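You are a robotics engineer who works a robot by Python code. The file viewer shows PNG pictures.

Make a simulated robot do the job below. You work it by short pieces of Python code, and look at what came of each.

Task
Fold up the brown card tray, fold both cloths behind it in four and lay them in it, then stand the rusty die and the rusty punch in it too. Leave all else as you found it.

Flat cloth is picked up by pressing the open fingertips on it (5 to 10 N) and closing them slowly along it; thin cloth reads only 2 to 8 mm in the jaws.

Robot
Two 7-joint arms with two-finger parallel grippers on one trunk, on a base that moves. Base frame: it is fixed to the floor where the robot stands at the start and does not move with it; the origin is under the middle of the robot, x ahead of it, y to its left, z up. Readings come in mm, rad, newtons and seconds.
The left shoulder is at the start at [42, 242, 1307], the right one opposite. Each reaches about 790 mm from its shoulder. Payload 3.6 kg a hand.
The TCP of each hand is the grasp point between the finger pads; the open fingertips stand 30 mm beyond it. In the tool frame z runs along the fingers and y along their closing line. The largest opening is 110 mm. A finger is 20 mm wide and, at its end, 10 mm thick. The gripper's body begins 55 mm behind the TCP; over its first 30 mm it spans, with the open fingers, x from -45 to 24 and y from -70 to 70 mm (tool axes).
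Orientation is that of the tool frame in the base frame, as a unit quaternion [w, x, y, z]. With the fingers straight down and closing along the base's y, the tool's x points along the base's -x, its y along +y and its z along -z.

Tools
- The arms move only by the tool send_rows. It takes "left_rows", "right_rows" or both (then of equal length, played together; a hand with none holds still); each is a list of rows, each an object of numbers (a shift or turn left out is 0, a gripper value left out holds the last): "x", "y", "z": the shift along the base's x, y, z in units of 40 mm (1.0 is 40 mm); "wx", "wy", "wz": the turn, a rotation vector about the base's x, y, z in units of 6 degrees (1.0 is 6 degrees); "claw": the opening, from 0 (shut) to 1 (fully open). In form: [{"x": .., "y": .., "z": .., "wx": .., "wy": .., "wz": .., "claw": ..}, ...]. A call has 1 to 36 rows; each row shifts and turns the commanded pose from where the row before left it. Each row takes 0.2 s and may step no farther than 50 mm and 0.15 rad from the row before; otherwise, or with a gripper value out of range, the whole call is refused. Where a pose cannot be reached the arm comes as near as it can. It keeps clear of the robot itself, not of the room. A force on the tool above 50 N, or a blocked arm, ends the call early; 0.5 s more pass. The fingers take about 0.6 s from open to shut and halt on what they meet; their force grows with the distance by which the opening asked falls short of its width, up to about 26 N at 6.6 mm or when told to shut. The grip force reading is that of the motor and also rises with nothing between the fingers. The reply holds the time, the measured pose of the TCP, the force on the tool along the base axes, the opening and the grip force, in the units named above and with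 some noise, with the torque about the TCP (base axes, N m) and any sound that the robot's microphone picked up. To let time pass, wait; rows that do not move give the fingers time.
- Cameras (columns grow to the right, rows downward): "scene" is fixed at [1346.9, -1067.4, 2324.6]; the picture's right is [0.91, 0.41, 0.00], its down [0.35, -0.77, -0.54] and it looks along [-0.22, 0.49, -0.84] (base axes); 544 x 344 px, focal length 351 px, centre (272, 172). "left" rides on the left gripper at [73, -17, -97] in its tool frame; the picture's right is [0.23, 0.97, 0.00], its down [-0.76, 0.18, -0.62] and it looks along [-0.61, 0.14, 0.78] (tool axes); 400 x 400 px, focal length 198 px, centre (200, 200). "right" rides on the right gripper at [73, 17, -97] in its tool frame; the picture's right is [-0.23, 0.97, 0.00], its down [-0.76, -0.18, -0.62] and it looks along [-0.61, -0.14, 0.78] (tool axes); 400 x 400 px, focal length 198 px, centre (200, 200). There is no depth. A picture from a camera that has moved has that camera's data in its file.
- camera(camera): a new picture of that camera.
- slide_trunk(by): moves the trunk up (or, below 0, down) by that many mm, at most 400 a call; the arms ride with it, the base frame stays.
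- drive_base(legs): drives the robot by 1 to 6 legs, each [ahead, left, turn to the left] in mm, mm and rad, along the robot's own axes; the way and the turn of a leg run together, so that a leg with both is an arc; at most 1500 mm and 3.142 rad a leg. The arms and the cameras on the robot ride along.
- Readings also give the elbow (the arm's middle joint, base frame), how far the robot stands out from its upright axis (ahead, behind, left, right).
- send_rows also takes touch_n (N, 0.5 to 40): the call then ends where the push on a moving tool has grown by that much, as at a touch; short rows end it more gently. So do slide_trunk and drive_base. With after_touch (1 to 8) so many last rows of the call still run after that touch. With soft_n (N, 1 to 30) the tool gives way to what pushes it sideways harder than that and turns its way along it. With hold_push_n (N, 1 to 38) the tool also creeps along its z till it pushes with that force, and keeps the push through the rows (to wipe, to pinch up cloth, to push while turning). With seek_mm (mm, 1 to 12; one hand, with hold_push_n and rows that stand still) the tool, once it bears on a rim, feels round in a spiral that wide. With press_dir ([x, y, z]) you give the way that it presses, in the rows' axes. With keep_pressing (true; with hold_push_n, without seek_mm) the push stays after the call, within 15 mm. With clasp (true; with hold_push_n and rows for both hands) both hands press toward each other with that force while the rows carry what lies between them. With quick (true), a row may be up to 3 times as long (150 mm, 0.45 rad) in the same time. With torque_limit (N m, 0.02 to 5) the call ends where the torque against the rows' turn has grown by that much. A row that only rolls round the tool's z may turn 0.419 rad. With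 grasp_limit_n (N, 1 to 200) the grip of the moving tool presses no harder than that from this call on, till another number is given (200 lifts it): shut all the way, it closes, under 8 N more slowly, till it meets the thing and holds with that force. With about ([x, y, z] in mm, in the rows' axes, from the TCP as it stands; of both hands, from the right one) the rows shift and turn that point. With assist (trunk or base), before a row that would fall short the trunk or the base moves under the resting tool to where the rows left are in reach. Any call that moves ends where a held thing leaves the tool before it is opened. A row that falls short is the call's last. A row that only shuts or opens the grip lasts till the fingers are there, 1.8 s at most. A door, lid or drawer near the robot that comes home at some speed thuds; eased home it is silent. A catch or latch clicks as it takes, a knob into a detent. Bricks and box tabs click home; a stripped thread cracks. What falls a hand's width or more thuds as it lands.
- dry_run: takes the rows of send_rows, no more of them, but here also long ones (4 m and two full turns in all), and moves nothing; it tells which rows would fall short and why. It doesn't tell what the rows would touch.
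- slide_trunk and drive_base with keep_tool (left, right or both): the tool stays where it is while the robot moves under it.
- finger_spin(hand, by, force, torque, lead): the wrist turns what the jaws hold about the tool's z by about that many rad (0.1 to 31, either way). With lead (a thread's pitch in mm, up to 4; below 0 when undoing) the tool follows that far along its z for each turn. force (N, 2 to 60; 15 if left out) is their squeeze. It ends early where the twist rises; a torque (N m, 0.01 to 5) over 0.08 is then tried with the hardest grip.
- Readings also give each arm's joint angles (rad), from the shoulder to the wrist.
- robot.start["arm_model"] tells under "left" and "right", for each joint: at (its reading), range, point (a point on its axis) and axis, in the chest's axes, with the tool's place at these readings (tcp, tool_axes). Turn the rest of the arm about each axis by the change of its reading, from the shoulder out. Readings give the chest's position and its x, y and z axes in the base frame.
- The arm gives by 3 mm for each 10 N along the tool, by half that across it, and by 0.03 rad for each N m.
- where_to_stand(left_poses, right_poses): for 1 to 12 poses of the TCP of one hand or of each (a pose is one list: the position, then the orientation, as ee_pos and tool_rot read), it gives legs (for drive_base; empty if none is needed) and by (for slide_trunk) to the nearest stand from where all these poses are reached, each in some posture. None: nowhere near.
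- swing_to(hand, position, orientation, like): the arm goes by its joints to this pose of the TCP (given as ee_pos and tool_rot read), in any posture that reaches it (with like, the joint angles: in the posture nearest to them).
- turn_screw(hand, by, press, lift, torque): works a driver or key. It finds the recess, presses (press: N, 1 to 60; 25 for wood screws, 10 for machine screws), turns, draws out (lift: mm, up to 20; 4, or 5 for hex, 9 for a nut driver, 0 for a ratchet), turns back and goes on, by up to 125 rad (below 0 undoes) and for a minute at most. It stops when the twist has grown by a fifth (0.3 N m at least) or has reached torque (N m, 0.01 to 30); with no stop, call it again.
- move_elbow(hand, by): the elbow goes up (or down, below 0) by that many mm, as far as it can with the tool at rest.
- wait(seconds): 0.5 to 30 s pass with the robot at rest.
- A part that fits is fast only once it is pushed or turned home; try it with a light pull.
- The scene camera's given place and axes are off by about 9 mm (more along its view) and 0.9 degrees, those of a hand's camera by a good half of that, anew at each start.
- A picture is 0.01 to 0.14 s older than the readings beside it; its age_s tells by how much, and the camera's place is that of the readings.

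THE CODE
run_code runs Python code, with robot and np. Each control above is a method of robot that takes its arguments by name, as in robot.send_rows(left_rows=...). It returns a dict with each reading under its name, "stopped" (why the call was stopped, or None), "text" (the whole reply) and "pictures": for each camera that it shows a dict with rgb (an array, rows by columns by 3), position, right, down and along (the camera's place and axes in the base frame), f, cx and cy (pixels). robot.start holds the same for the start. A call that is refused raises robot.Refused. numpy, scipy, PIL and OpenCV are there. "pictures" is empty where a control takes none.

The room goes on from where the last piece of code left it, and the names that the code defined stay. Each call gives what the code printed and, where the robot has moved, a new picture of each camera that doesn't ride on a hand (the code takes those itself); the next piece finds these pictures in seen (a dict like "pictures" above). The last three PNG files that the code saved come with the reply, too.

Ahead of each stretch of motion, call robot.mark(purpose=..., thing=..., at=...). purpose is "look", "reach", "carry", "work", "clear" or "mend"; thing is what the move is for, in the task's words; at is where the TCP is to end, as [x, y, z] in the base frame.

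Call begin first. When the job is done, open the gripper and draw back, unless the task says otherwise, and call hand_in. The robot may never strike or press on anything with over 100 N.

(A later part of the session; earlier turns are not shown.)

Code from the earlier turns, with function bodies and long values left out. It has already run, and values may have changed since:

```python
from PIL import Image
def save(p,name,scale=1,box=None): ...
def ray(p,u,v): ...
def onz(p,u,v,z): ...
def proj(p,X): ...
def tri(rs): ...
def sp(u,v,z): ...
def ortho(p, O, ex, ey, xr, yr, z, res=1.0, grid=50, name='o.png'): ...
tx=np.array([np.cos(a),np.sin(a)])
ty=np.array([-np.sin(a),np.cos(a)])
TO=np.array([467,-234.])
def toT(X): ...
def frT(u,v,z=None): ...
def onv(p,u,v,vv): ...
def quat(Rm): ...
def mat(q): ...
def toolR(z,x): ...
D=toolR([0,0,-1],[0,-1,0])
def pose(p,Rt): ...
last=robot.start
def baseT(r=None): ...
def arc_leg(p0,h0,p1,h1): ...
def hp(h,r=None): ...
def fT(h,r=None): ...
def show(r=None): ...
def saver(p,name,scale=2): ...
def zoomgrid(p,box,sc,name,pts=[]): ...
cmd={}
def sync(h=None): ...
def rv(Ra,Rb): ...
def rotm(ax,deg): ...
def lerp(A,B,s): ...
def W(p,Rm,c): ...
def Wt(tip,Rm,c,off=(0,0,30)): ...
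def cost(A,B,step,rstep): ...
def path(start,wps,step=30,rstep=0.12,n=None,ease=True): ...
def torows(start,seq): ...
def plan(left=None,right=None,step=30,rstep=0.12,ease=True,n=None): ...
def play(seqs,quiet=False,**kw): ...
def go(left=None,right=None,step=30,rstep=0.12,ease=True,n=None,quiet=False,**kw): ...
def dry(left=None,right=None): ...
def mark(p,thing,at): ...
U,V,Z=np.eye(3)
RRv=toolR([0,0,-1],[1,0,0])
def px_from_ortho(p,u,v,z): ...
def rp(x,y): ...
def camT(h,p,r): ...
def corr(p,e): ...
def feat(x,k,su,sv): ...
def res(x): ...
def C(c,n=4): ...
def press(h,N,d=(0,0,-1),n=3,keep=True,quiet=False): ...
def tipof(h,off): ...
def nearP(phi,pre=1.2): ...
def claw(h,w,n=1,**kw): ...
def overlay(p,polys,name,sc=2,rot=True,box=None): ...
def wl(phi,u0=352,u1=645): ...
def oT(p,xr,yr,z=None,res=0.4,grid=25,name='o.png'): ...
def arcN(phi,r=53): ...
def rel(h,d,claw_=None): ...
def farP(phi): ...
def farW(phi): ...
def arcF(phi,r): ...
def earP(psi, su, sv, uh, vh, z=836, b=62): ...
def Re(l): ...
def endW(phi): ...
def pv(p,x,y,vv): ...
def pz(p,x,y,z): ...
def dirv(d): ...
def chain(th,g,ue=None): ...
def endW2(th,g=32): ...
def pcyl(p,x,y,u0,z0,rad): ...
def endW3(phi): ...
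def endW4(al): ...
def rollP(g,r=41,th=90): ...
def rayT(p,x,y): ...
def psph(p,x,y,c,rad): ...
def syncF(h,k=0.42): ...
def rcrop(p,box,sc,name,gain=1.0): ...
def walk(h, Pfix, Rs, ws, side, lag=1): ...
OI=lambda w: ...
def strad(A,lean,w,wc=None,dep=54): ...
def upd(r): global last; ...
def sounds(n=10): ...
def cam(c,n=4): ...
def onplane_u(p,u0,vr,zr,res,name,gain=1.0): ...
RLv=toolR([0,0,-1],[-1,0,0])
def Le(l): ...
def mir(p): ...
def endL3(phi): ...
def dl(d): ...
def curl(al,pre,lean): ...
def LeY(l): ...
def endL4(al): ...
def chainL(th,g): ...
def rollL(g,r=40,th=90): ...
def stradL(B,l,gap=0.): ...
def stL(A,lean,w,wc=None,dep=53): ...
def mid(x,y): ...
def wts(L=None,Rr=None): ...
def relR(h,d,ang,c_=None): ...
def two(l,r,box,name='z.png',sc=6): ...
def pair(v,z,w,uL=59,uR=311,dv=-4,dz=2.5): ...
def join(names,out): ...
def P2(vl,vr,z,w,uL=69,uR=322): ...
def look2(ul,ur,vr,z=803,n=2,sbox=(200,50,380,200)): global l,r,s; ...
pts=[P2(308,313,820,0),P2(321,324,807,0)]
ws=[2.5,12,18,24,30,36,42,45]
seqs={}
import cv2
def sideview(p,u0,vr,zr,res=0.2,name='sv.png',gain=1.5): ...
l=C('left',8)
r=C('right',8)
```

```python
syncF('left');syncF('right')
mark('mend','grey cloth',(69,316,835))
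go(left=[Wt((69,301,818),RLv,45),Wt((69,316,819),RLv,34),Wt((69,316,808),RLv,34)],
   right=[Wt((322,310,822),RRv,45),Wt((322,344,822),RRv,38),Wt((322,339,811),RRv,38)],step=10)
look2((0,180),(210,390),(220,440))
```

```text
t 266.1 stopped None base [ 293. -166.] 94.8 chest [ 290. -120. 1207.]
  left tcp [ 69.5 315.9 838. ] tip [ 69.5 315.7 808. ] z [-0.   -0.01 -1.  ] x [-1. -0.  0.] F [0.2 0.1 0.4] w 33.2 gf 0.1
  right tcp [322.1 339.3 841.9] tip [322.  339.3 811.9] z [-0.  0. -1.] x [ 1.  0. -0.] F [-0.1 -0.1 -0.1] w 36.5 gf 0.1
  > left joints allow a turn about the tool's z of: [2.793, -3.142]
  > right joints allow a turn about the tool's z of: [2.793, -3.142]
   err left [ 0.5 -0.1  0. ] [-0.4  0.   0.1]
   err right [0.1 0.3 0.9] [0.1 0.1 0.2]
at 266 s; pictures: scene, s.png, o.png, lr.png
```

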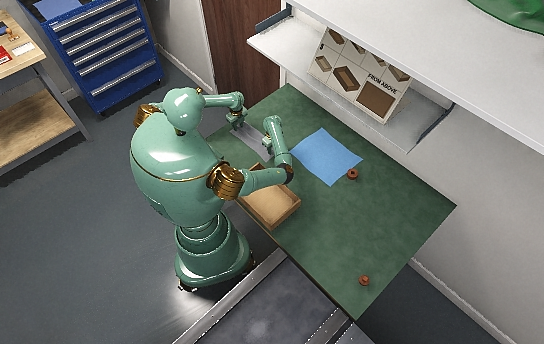

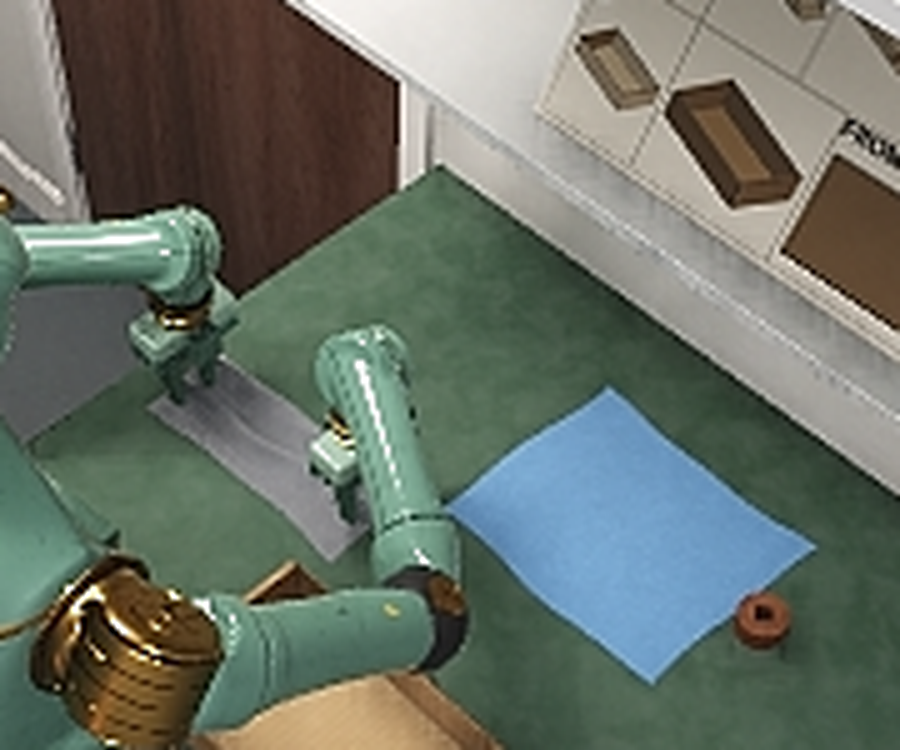

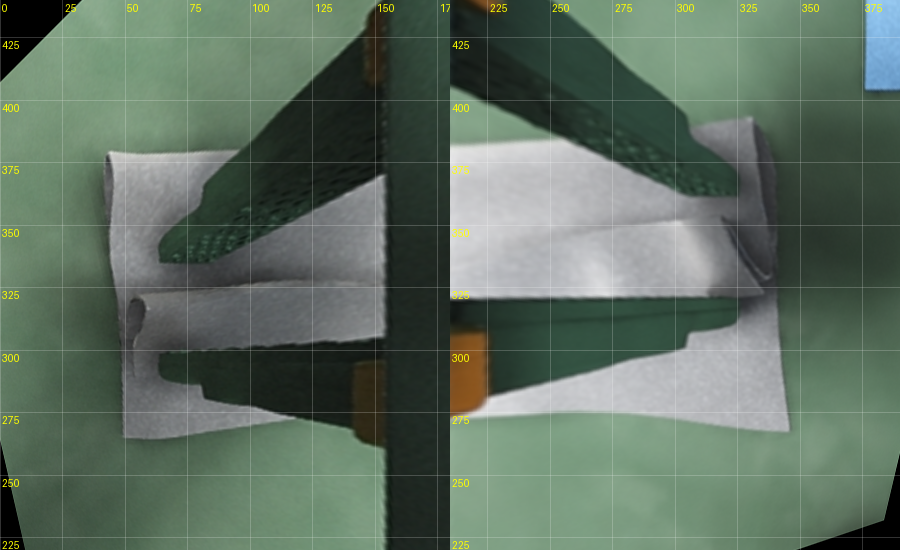

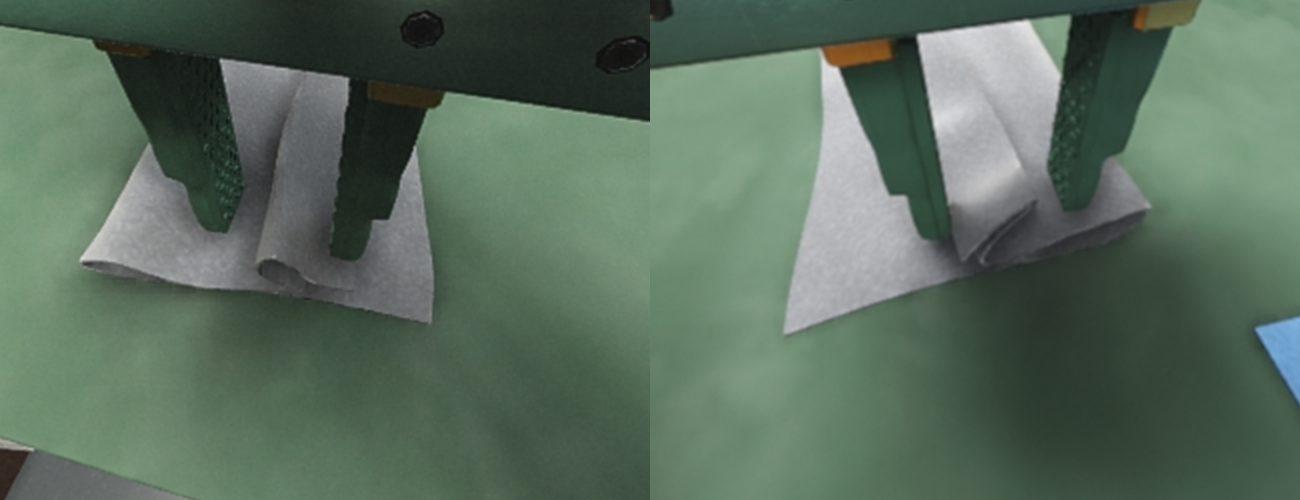

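```python
mark('mend','grey cloth',(321,349,840))
go(right=[Wt((321,338,824),RRv,38),Wt((320,350,824),RRv,38),Wt((320,349,812),RRv,38)],step=10,quiet=True)
rows=[dict(x=0)]*4
r_=upd(robot.send_rows(left_rows=rows,right_rows=rows,hold_push_n=6));show()
syncF('left');syncF('right')
look2((0,180),(210,390),(220,440))
```

```text
t 268.9 stopped None base [ 293. -166.] 94.8 chest [ 290. -121. 1207.]
  left tcp [ 69.3 315.7 834.2] tip [ 69.2 315.6 804.2] z [-0. -0. -1.] x [-1. -0.  0.] F [-0.1 -0.8  7.7] w 33.2 gf 0.0
  right tcp [319.7 348.6 835.5] tip [319.6 348.8 805.5] z [-0.    0.01 -1.  ] x [ 1.  0. -0.] F [ 1.4 -0.4  5.2] w 36.5 gf 0.6
  > left joints allow a turn about the tool's z of: [2.793, -3.142]
  > right joints allow a turn about the tool's z of: [2.793, -2.967]
at 269 s; pictures: scene, s.png, o.png, lr.png
```

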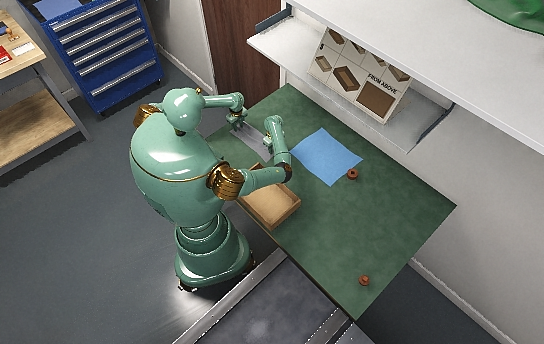

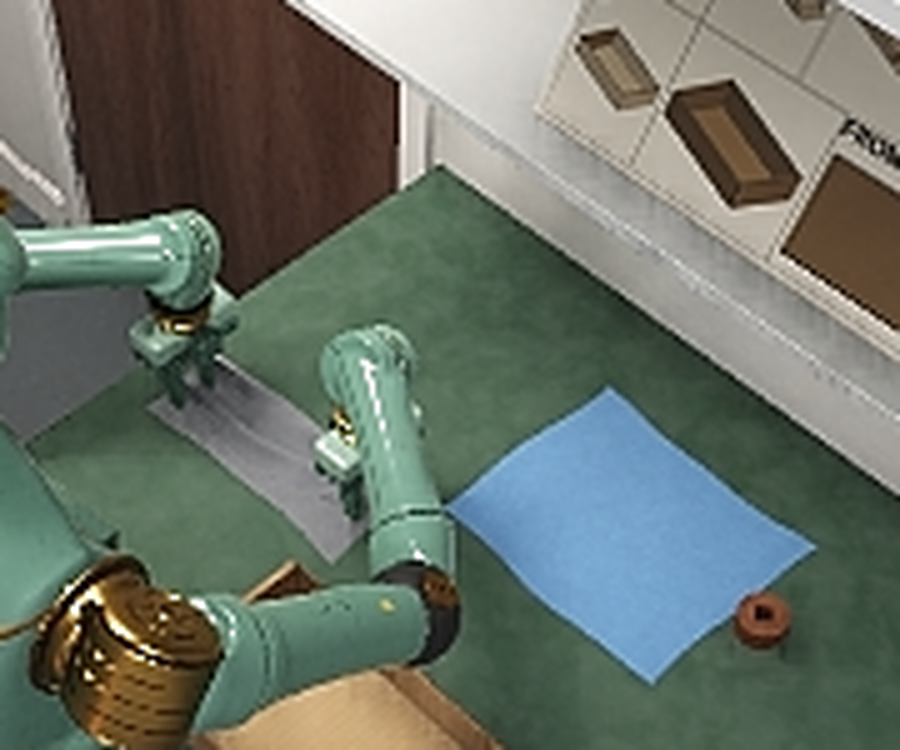

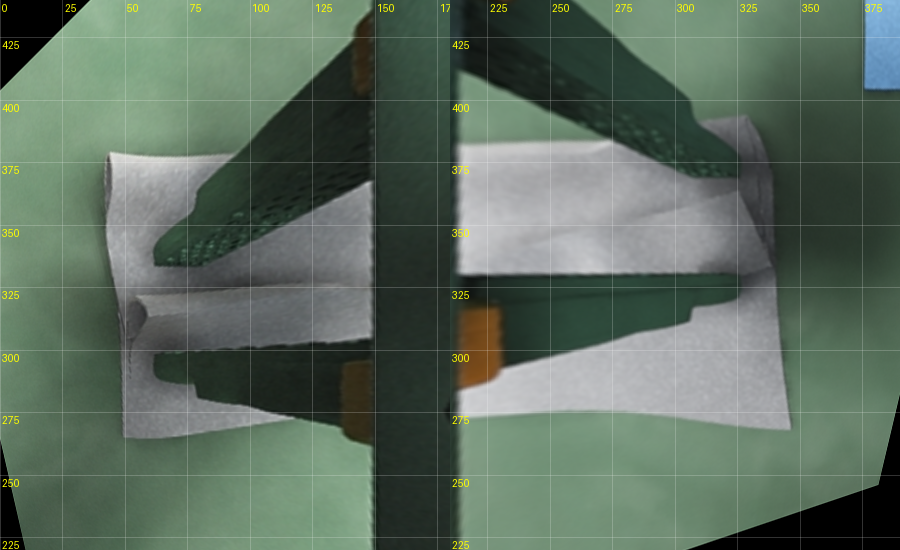

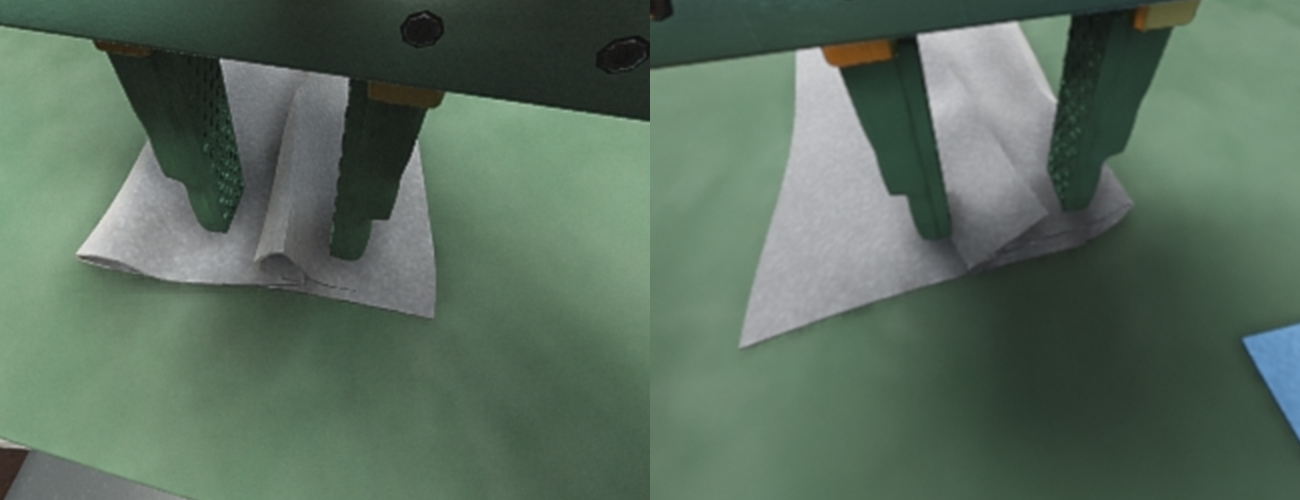

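```python
l=C('left',10);r=C('right',10)
rcrop(r,(240,330,560,560),4,'a.png',1.3) if False else None
def zoom(p,box,sc,name,lo=None,hi=None):
    A=np.asarray(p['rgb']).astype(np.float32)[::-1,::-1][box[1]:box[3],box[0]:box[2]]
    A=cv2.resize(A,None,fx=sc,fy=sc,interpolation=cv2.INTER_CUBIC)
    lo=np.percentile(A,1) if lo is None else lo;hi=np.percentile(A,99.5) if hi is None else hi
    Image.fromarray(np.clip((A-lo)/(hi-lo)*255,0,255).astype(np.uint8)).save(name)
zoom(r,(100,130,280,300),6,'b.png')
zoom(l,(100,150,280,300),6,'a.png')
```

```text
at 269 s; pictures: b.png, a.png
```

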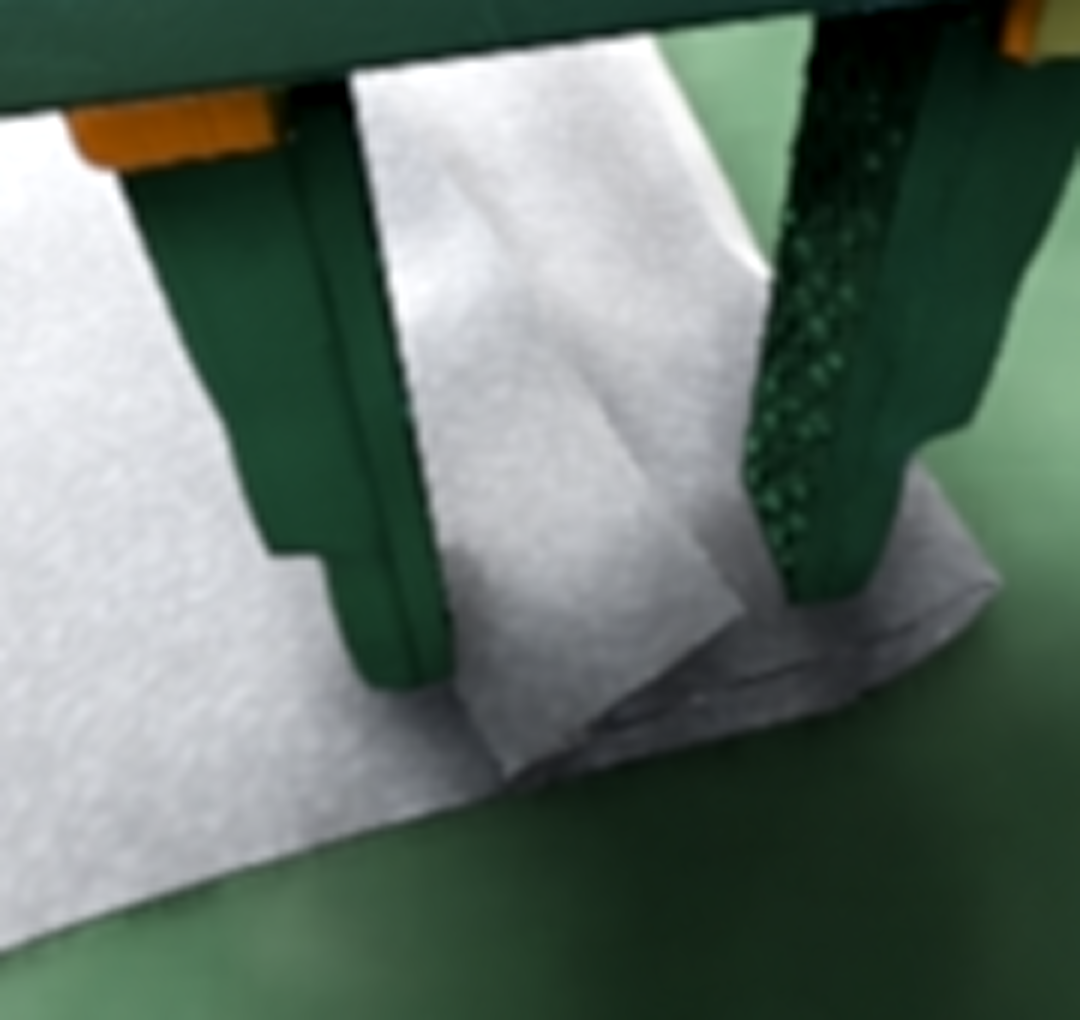

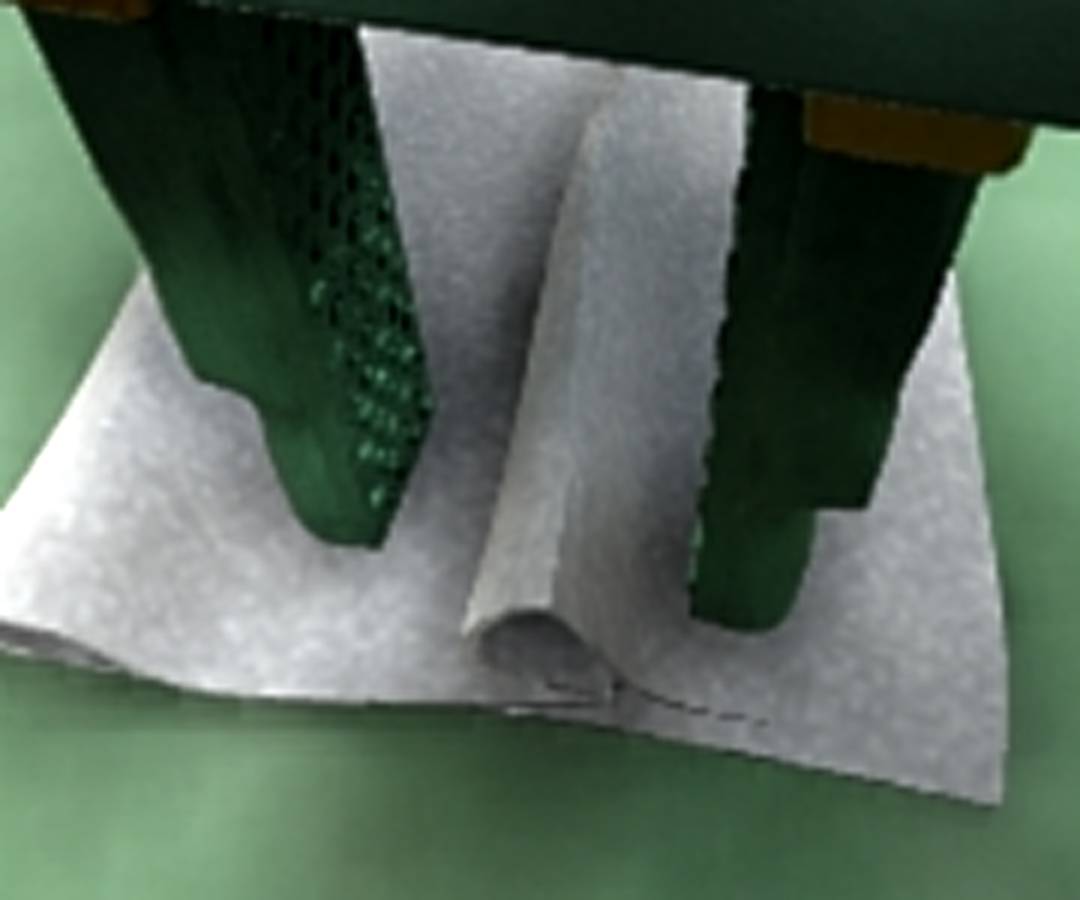

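```python
def spread(spec,n=6,**kw):
    # spec {h:(w1,dirvec of TCP shift)}; one finger stays put
    seqs={}
    for h,(w1,d) in spec.items():
        p,Rm,c=cmd[h];w0=last[h+'_gripper_width']
        ws=list(np.linspace(w0,w1,n+1)[1:])
        seqs[h]=[(p+np.array(d,float)*(w-w0)/2,Rm,float(wc)) for w,wc in zip(ws+[ws[-1]],[c]+ws)]
    return play(seqs,**kw)
mark('mend','grey cloth',(69,303,834))
spread({'left':(59,(0,-1,0)),'right':(61,(0,-1,0))})
look2((0,180),(210,390),(220,440))
```

```text
t 270.5 stopped None base [ 293. -166.] 94.8 chest [ 290. -120. 1207.]
  left tcp [ 69.4 304.1 833.9] tip [ 69.3 304.1 803.9] z [-0. -0. -1.] x [-1. -0.  0.] F [0.1 2.6 4.9] w 59.1 gf 0.2
  right tcp [319.7 336.1 834.6] tip [319.8 336.3 804.6] z [ 0.    0.01 -1.  ] x [1. 0. 0.] F [0.  1.  1.5] w 61.2 gf 0.1
  > left joints allow a turn about the tool's z of: [2.793, -3.142]
  > right joints allow a turn about the tool's z of: [2.793, -3.142]
   err left [0.1 0.9 2.9] [ 0.2  0.2 -0. ]
   err right [ 0.7 -0.4  1.3] [ 0.  -0.2 -0. ]
at 271 s; pictures: scene, s.png, o.png, lr.png
```

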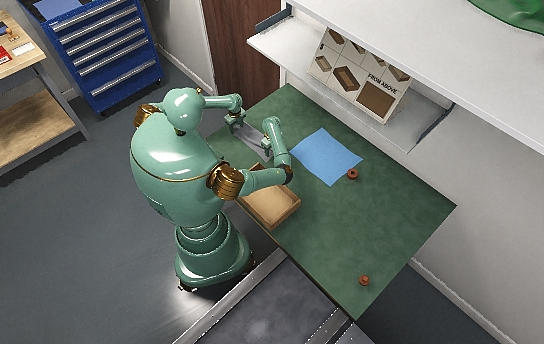

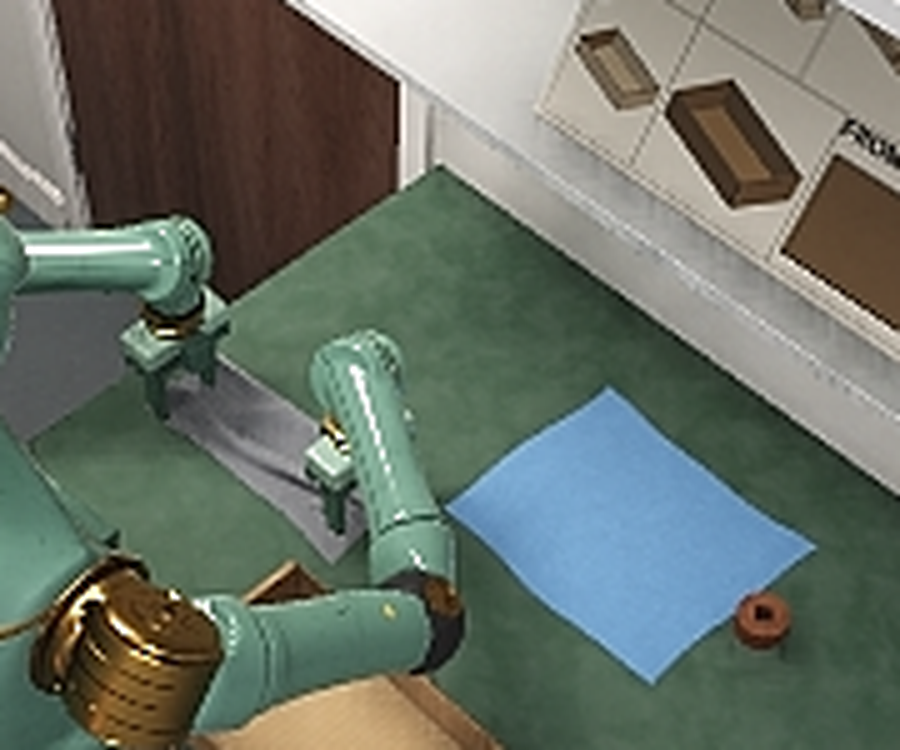

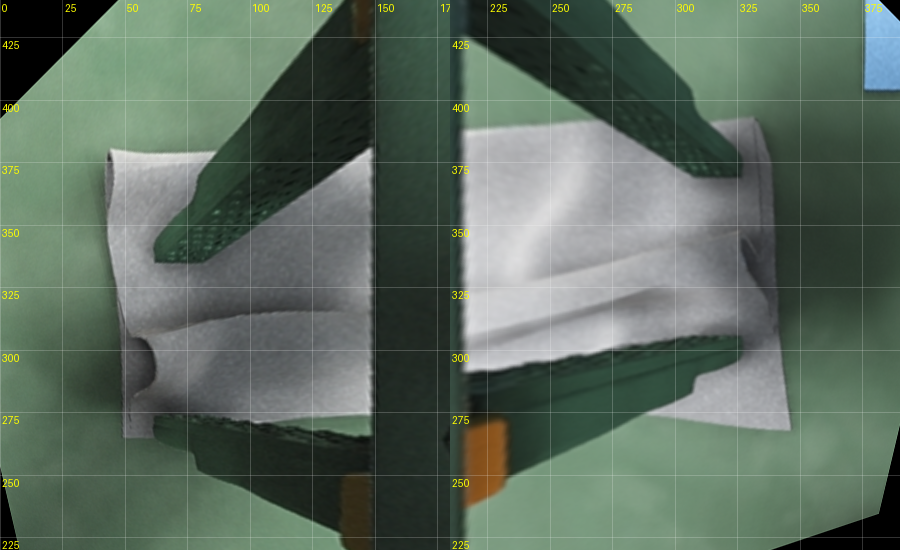

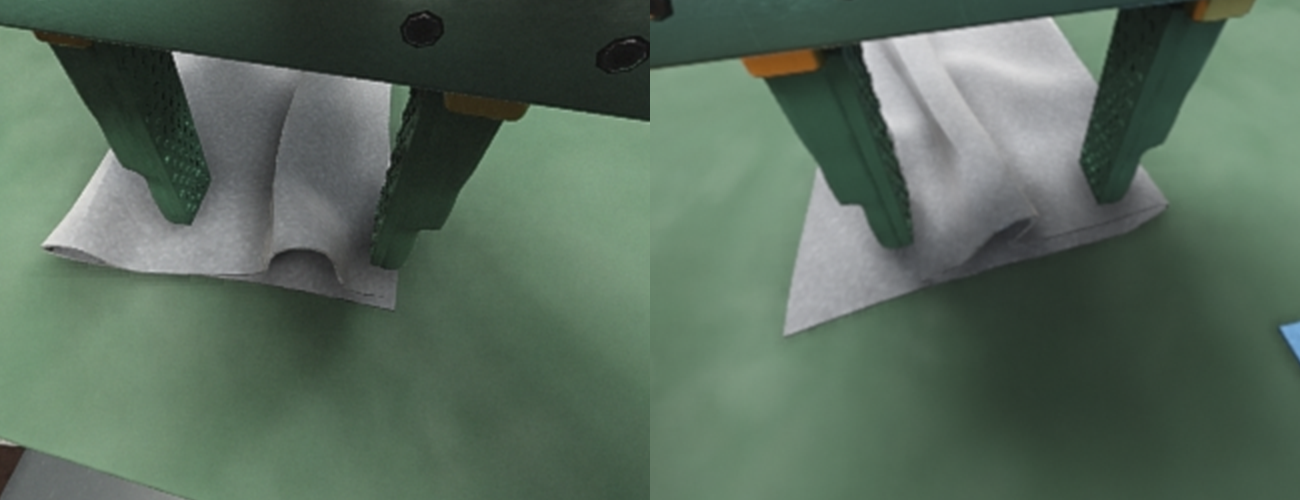

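```python
cmd['right']=cmd['right']
go(right=[rel('right',(0,0,-1.6))],n=1,quiet=True)
mark('mend','grey cloth',(320,317,835))
spread({'left':(76,(0,1,0)),'right':(99,(0,-1,0))},n=7)
look2((0,180),(210,390),(220,440))
```

```text
t 272.7 stopped None base [ 293. -166.] 94.8 chest [ 290. -121. 1207.]
  left tcp [ 69.6 310.8 833.9] tip [ 69.5 310.8 803.9] z [-0. -0. -1.] x [-1. -0.  0.] F [-0.7 -2.9  5.9] w 76.2 gf 0.1
  right tcp [319.7 317.4 834.3] tip [319.8 317.7 804.3] z [ 0.    0.01 -1.  ] x [ 1. -0.  0.] F [-0.4  2.5  5.1] w 98.6 gf 0.1
  > left joints allow a turn about the tool's z of: [2.793, -3.142]
  > right joints allow a turn about the tool's z of: [2.793, -3.142]
   err left [ 0.3 -0.8  2.9] [ 0.2  0.  -0. ]
   err right [ 0.6 -0.3  2.6] [ 0.2 -0.3 -0.2]
at 273 s; pictures: scene, s.png, o.png, lr.png
```

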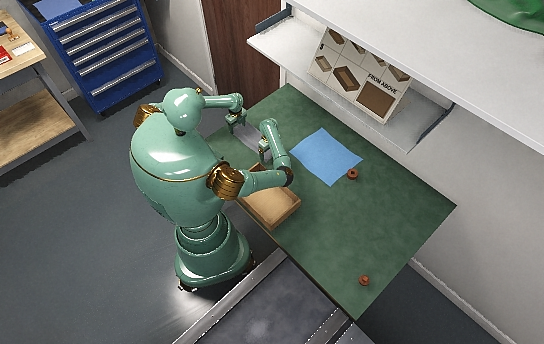

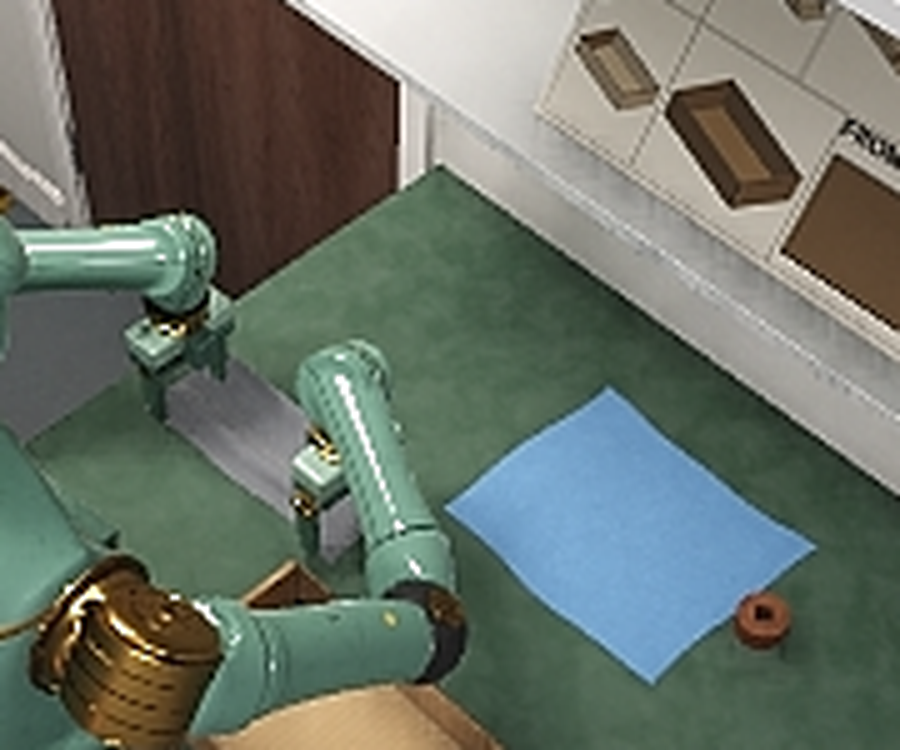

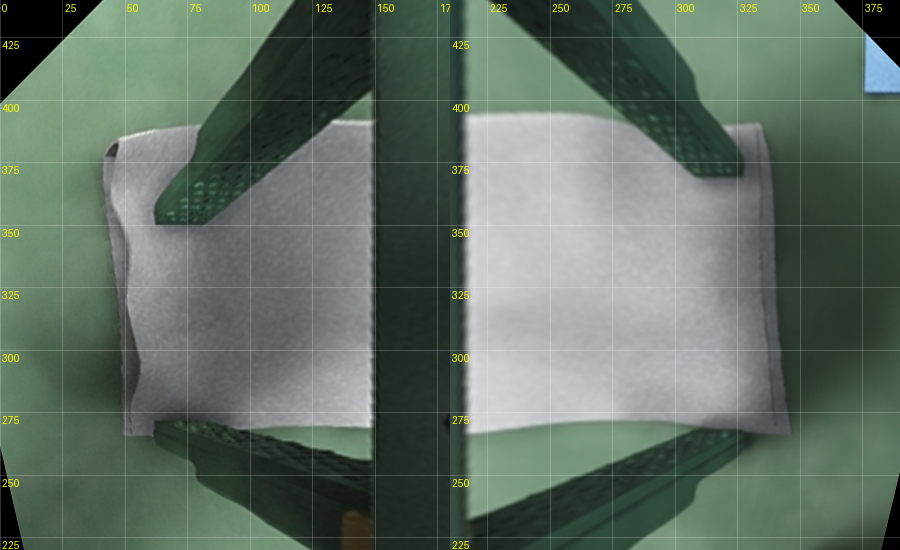

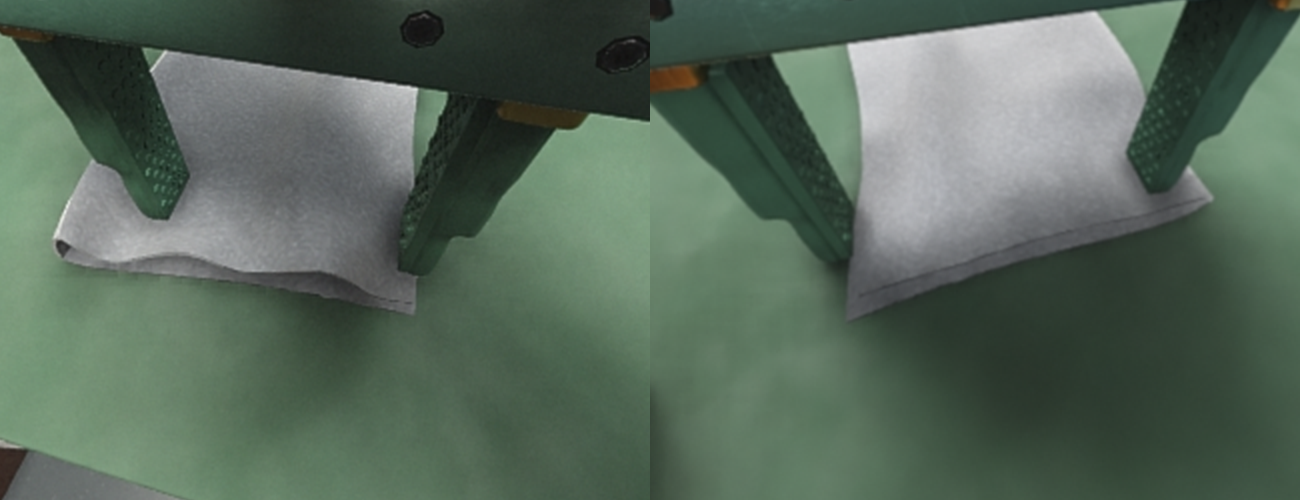

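```python
Dfar=toolR((0,0,-1),(0,1,0))
def Dn(t): return rotm(U,t)@D
for t in (5,10,15,20):
    print(t)
    dry(left=[Wt((69,311,840),RLv,60),Wt((195,286,860),Dn(t),50),Wt((195,286,803),Dn(t),50),Wt((195,286,975),Dn(t),0)],
        right=[Wt((320,317,840),RRv,70),Wt((191,375,860),Dfar,50),Wt((191,375,803),Dfar,50),Wt((191,375,975),Dfar,0)])
```

```text
5
left hand would fall short: row 3 (row 3: the arm would meet the other arm; short by 21.0 mm and 0.0 rad; another posture of the arm reaches the last pose; with assist the robot looks for a place from which the rows are in reach)
10
every row is in reach
15
every row is in reach
20
every row is in reach
at 273 s; pictures: scene
```

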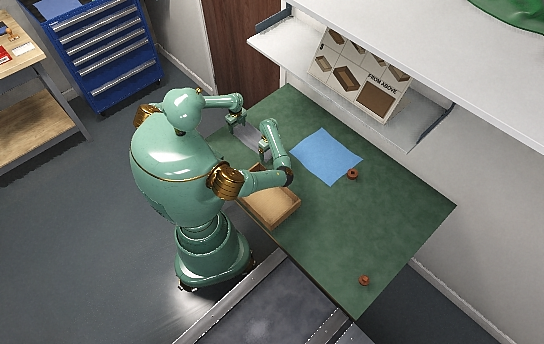

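```python
def dryseq(seqs):
    args={h+'_rows':torows(cmd[h],s[:36]) for h,s in seqs.items()}
    t=robot.dry_run(**args)['text'];print(len(next(iter(seqs.values()))),t);return t.startswith('every')
Rn=Dn(13)
seqs=plan(left=[Wt((69,311,826),RLv,76),Wt((110,285,852),rotm(Z,40)@rotm(U,5)@RLv,60),Wt((195,281,850),Rn,50)],
        right=[Wt((320,317,826),RRv,99),Wt((280,360,852),rotm(Z,40)@RRv,70),Wt((191,375,850),Dfar,50)],step=28,rstep=0.13)
if dryseq(seqs):
    mark('reach','grey cloth',(195,281,880))
    play(seqs)
    l=C('left',3);r=C('right',3)
    oT(l,(20,370),(230,420),z=805,res=0.35,name='a.png');oT(r,(20,370),(230,420),z=806,res=0.35,name='b.png')
    saver(l,'l.png',1.5);saver(r,'r.png',1.5);join(['l.png','r.png'],'lr.png')
    for n_ in ['a.png','b.png','lr.png']: Image.open(n_).save(n_)
```

```text
15 every row is in reach
t 276.3 stopped None base [ 293. -166.] 94.8 chest [ 290. -120. 1208.]
  left tcp [196.  274.1 879.6] tip [196.1 280.9 850.4] z [ 0.    0.23 -0.97] x [-0.   -0.97 -0.23] F [-0.4  0.   0.3] w 50.2 gf 0.0
  right tcp [191.8 375.4 880.5] tip [191.8 375.4 850.5] z [ 0.  0. -1.] x [0. 1. 0.] F [ 0.3  0.1 -0.2] w 49.8 gf 0.0
  > left joints allow a turn about the tool's z of: [4.887, -1.047]
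  > right joints allow a turn about the tool's z of: [4.538, -1.396]
   err left [ 1.  -0.1  0.4] [ 0.  -0.1 -0.1]
   err right [0.8 0.4 0.5] [ 0.1 -0.1 -0.3]
at 276 s; pictures: scene, a.png, b.png, lr.png
```

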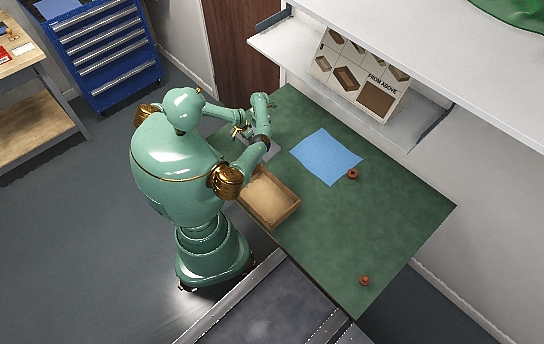

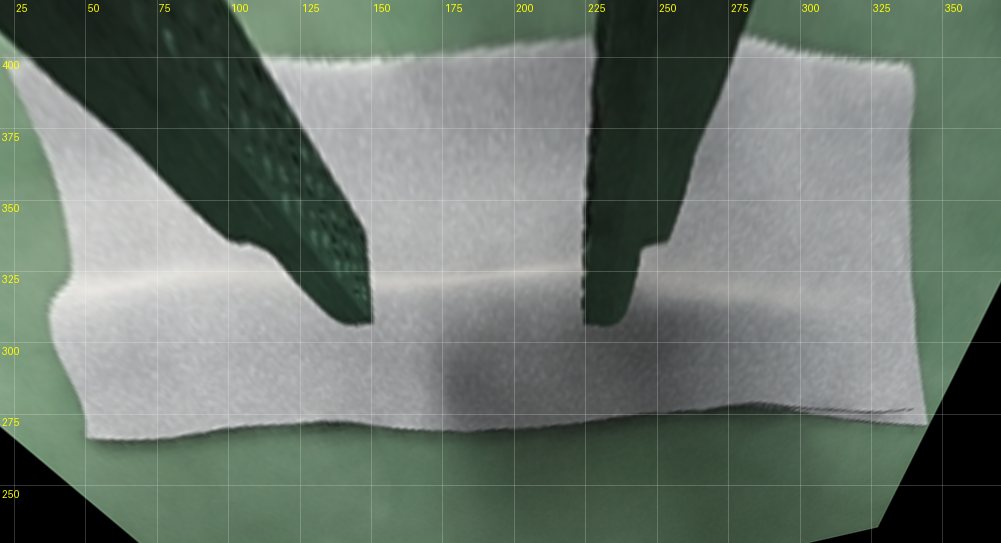

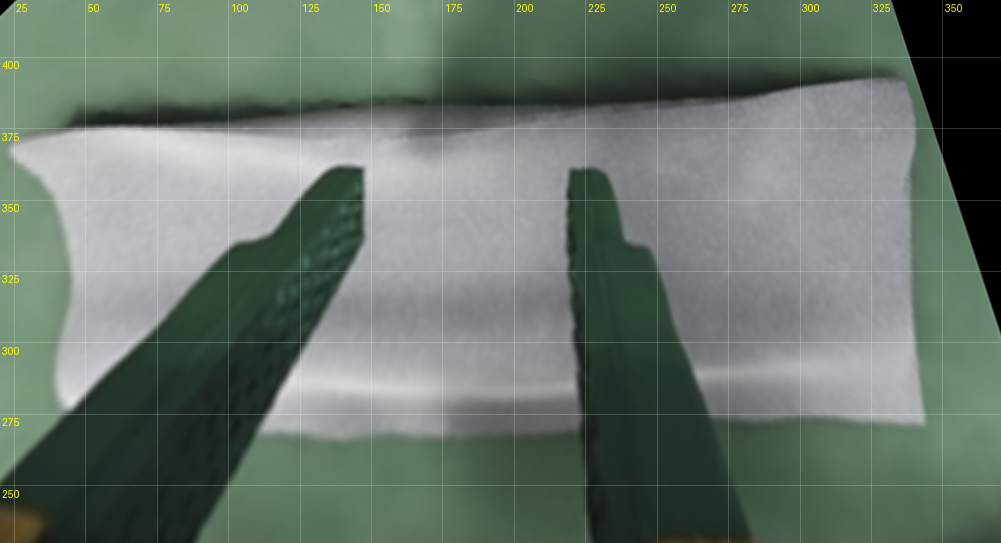

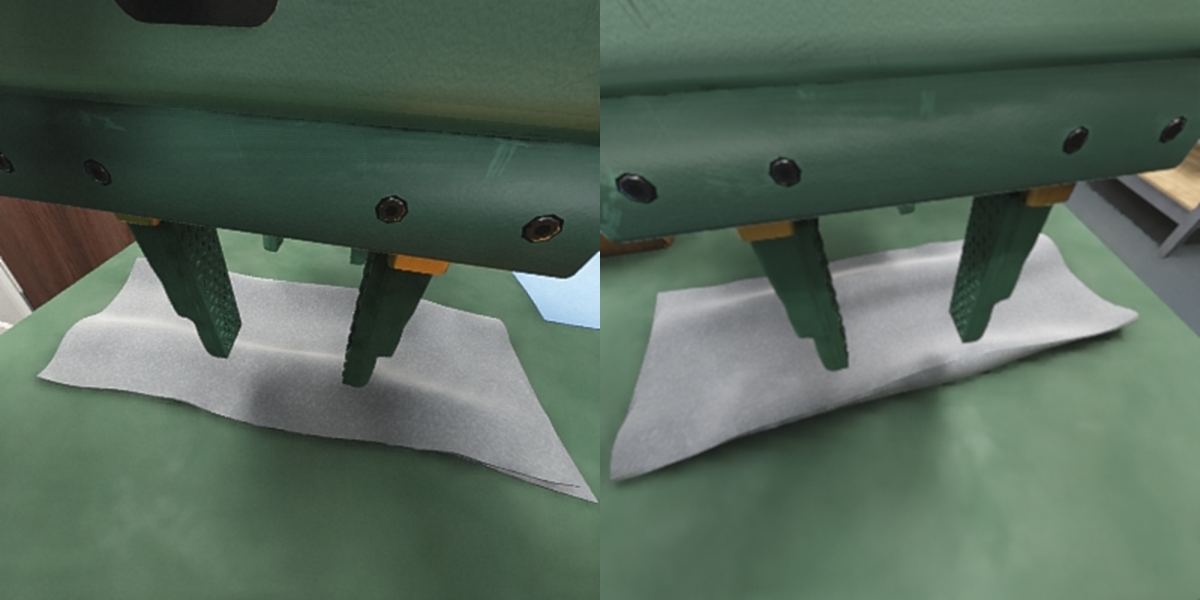

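```python
Rn=Dn(16)
seqs=plan(left=[Wt((196,289,810),Rn,50)],right=[Wt((191,371,809),Dfar,50)],step=14)
if dryseq(seqs):
    mark('reach','grey cloth',(196,281,836))
    play(seqs,quiet=True)
    rows=[dict(x=0)]*4
    upd(robot.send_rows(left_rows=rows,right_rows=rows,hold_push_n=8));show()
    syncF('left');syncF('right')
    l=C('left',3);r=C('right',3)
    saver(l,'l.png',1.5);saver(r,'r.png',1.5);join(['l.png','r.png'],'lr.png')
```

```text
5 every row is in reach
t 278.8 stopped None base [ 293. -166.] 94.8 chest [ 290. -122. 1208.]
  left tcp [197.  281.6 834.9] tip [196.9 289.8 806. ] z [-0.    0.27 -0.96] x [-0.   -0.96 -0.27] F [-0.8 -2.   6.4] w 50.2 gf 0.1
  right tcp [191.9 371.3 835.7] tip [192.  371.6 805.7] z [ 0.    0.01 -1.  ] x [0.   1.   0.01] F [-0.7  0.9  7.2] w 49.6 gf 0.0
  > left joints allow a turn about the tool's z of: [2.967, -1.745]
  > right joints allow a turn about the tool's z of: [4.712, -1.222]
at 279 s; pictures: scene, l.png, r.png, lr.png
```

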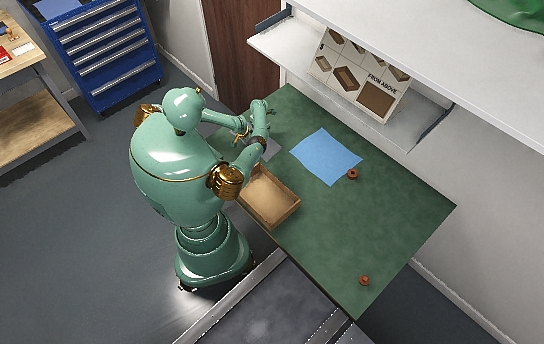

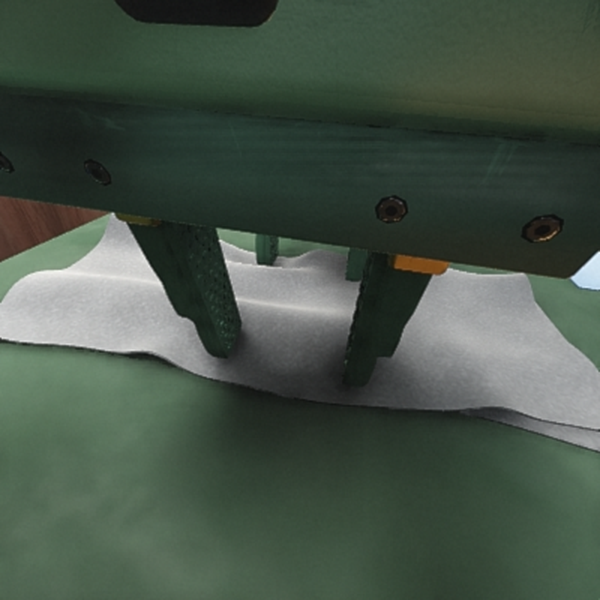

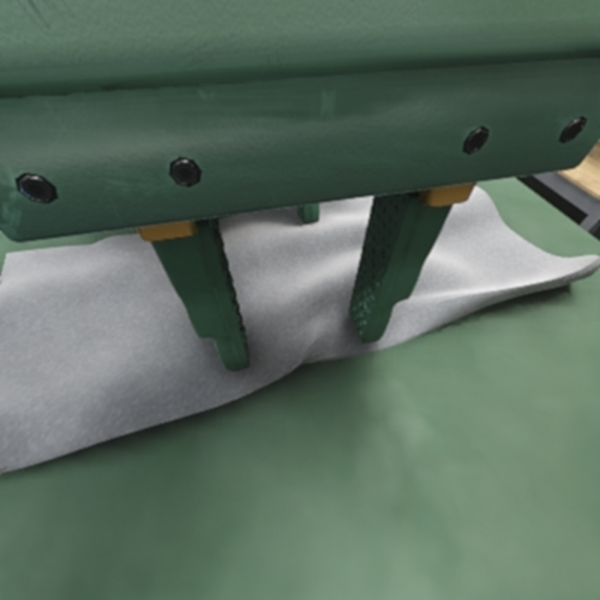

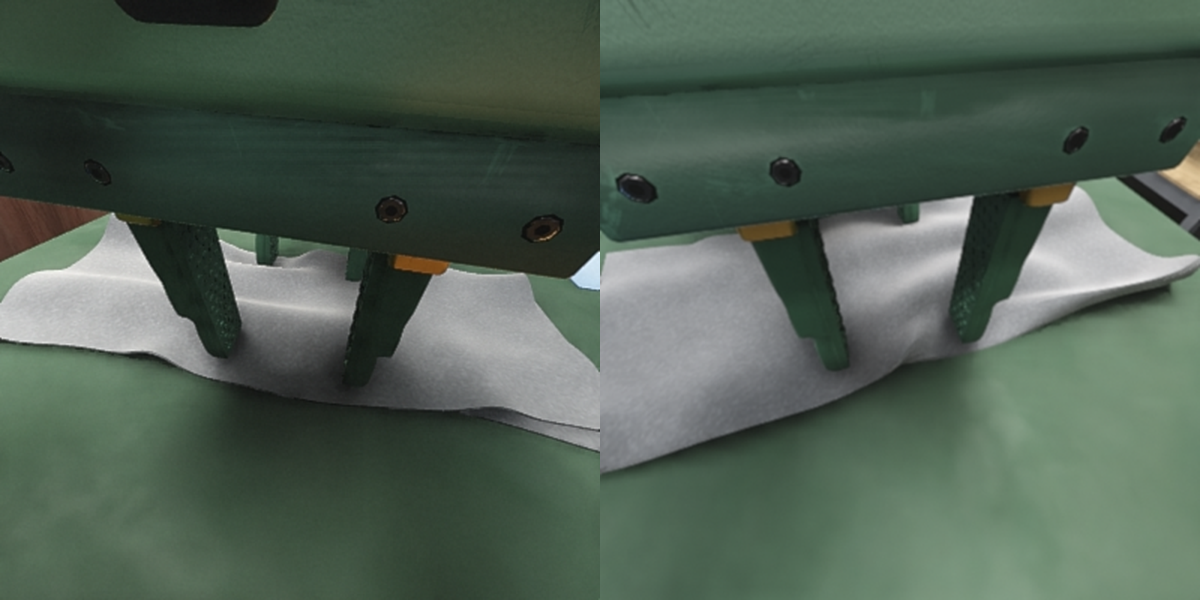

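```python
mark('work','grey cloth',(196,281,835))
def close2(ws,hs=('left','right'),**kw):
    rows=[dict(claw=float(w/110)) for w in ws]
    upd(robot.send_rows(**{h+'_rows':rows for h in hs},**kw));show()
    for h in hs: cmd[h]=(cmd[h][0],cmd[h][1],float(ws[-1]))
close2([45,40,35,30,25,20,15,8,0])
l=C('left',4);r=C('right',4)
zoom(l,(60,130,340,310),4,'a.png');zoom(r,(60,120,340,300),4,'b.png')
```

```text
t 287.2 stopped None base [ 293. -166.] 94.8 chest [ 290. -122. 1208.]
  left tcp [197.  282.1 835.2] tip [196.9 290.6 806.4] z [-0.    0.28 -0.96] x [-0.   -0.96 -0.28] F [0.8 1.3 6.5] w 6.3 gf 3.2
  right tcp [192.4 370.8 837.2] tip [192.5 370.8 807.2] z [ 0.  0. -1.] x [0.01 1.   0.  ] F [ 2.9 -3.3 10.9] w 4.8 gf 17.3
  > left joints allow a turn about the tool's z of: [2.967, -1.745]
  > right joints allow a turn about the tool's z of: [4.712, -1.222]
at 287 s; pictures: scene, a.png, b.png
```

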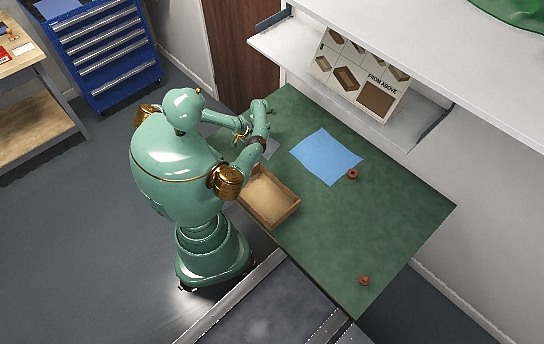

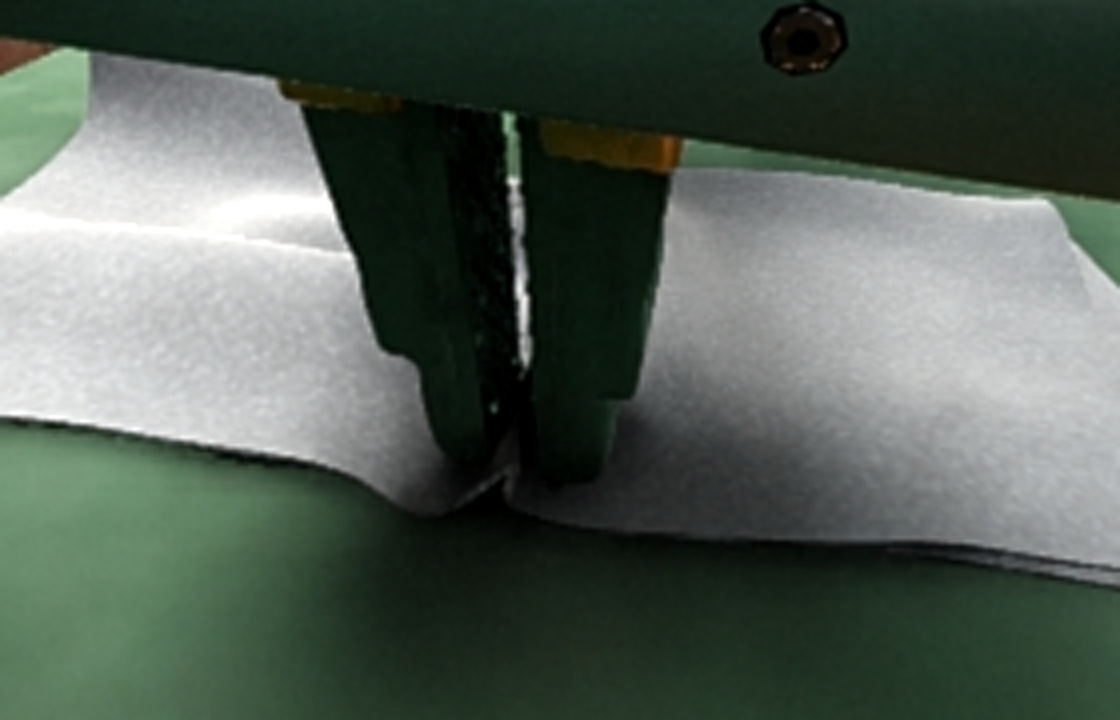

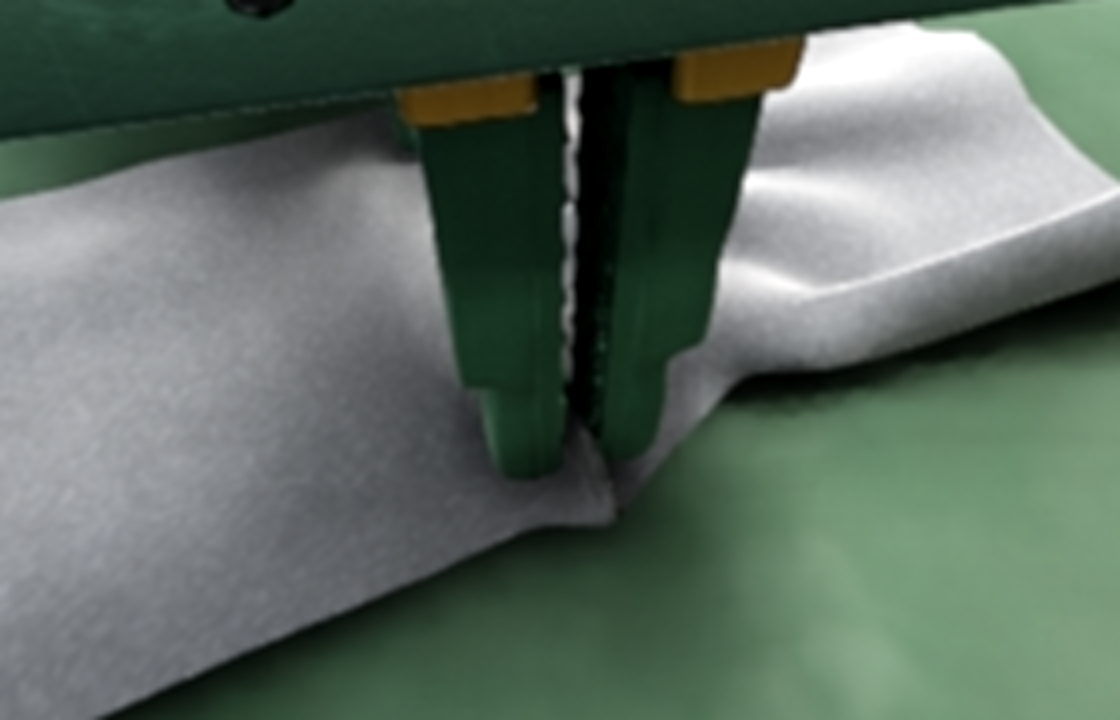

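```python
upd(robot.wait(seconds=0.5));show()
l=C('left',4);r=C('right',4)
oT(l,(20,370),(230,420),z=805,res=0.35,name='a.png');oT(r,(20,370),(230,420),z=806,res=0.35,name='b.png')
zoom(l,(140,210,240,290),10,'z.png',0,110)
```

```text
t 287.7 stopped None base [ 293. -166.] 94.8 chest [ 290. -122. 1208.]
  left tcp [197.  282.1 835.2] tip [196.9 290.6 806.4] z [-0.    0.28 -0.96] x [-0.   -0.96 -0.28] F [0.9 1.3 6.5] w 6.3 gf 2.9
  right tcp [192.4 370.8 837.2] tip [192.5 370.8 807.2] z [ 0.  0. -1.] x [0.01 1.   0.  ] F [ 2.9 -3.7 10.9] w 4.8 gf 16.8
at 288 s; pictures: scene, a.png, b.png, z.png
```

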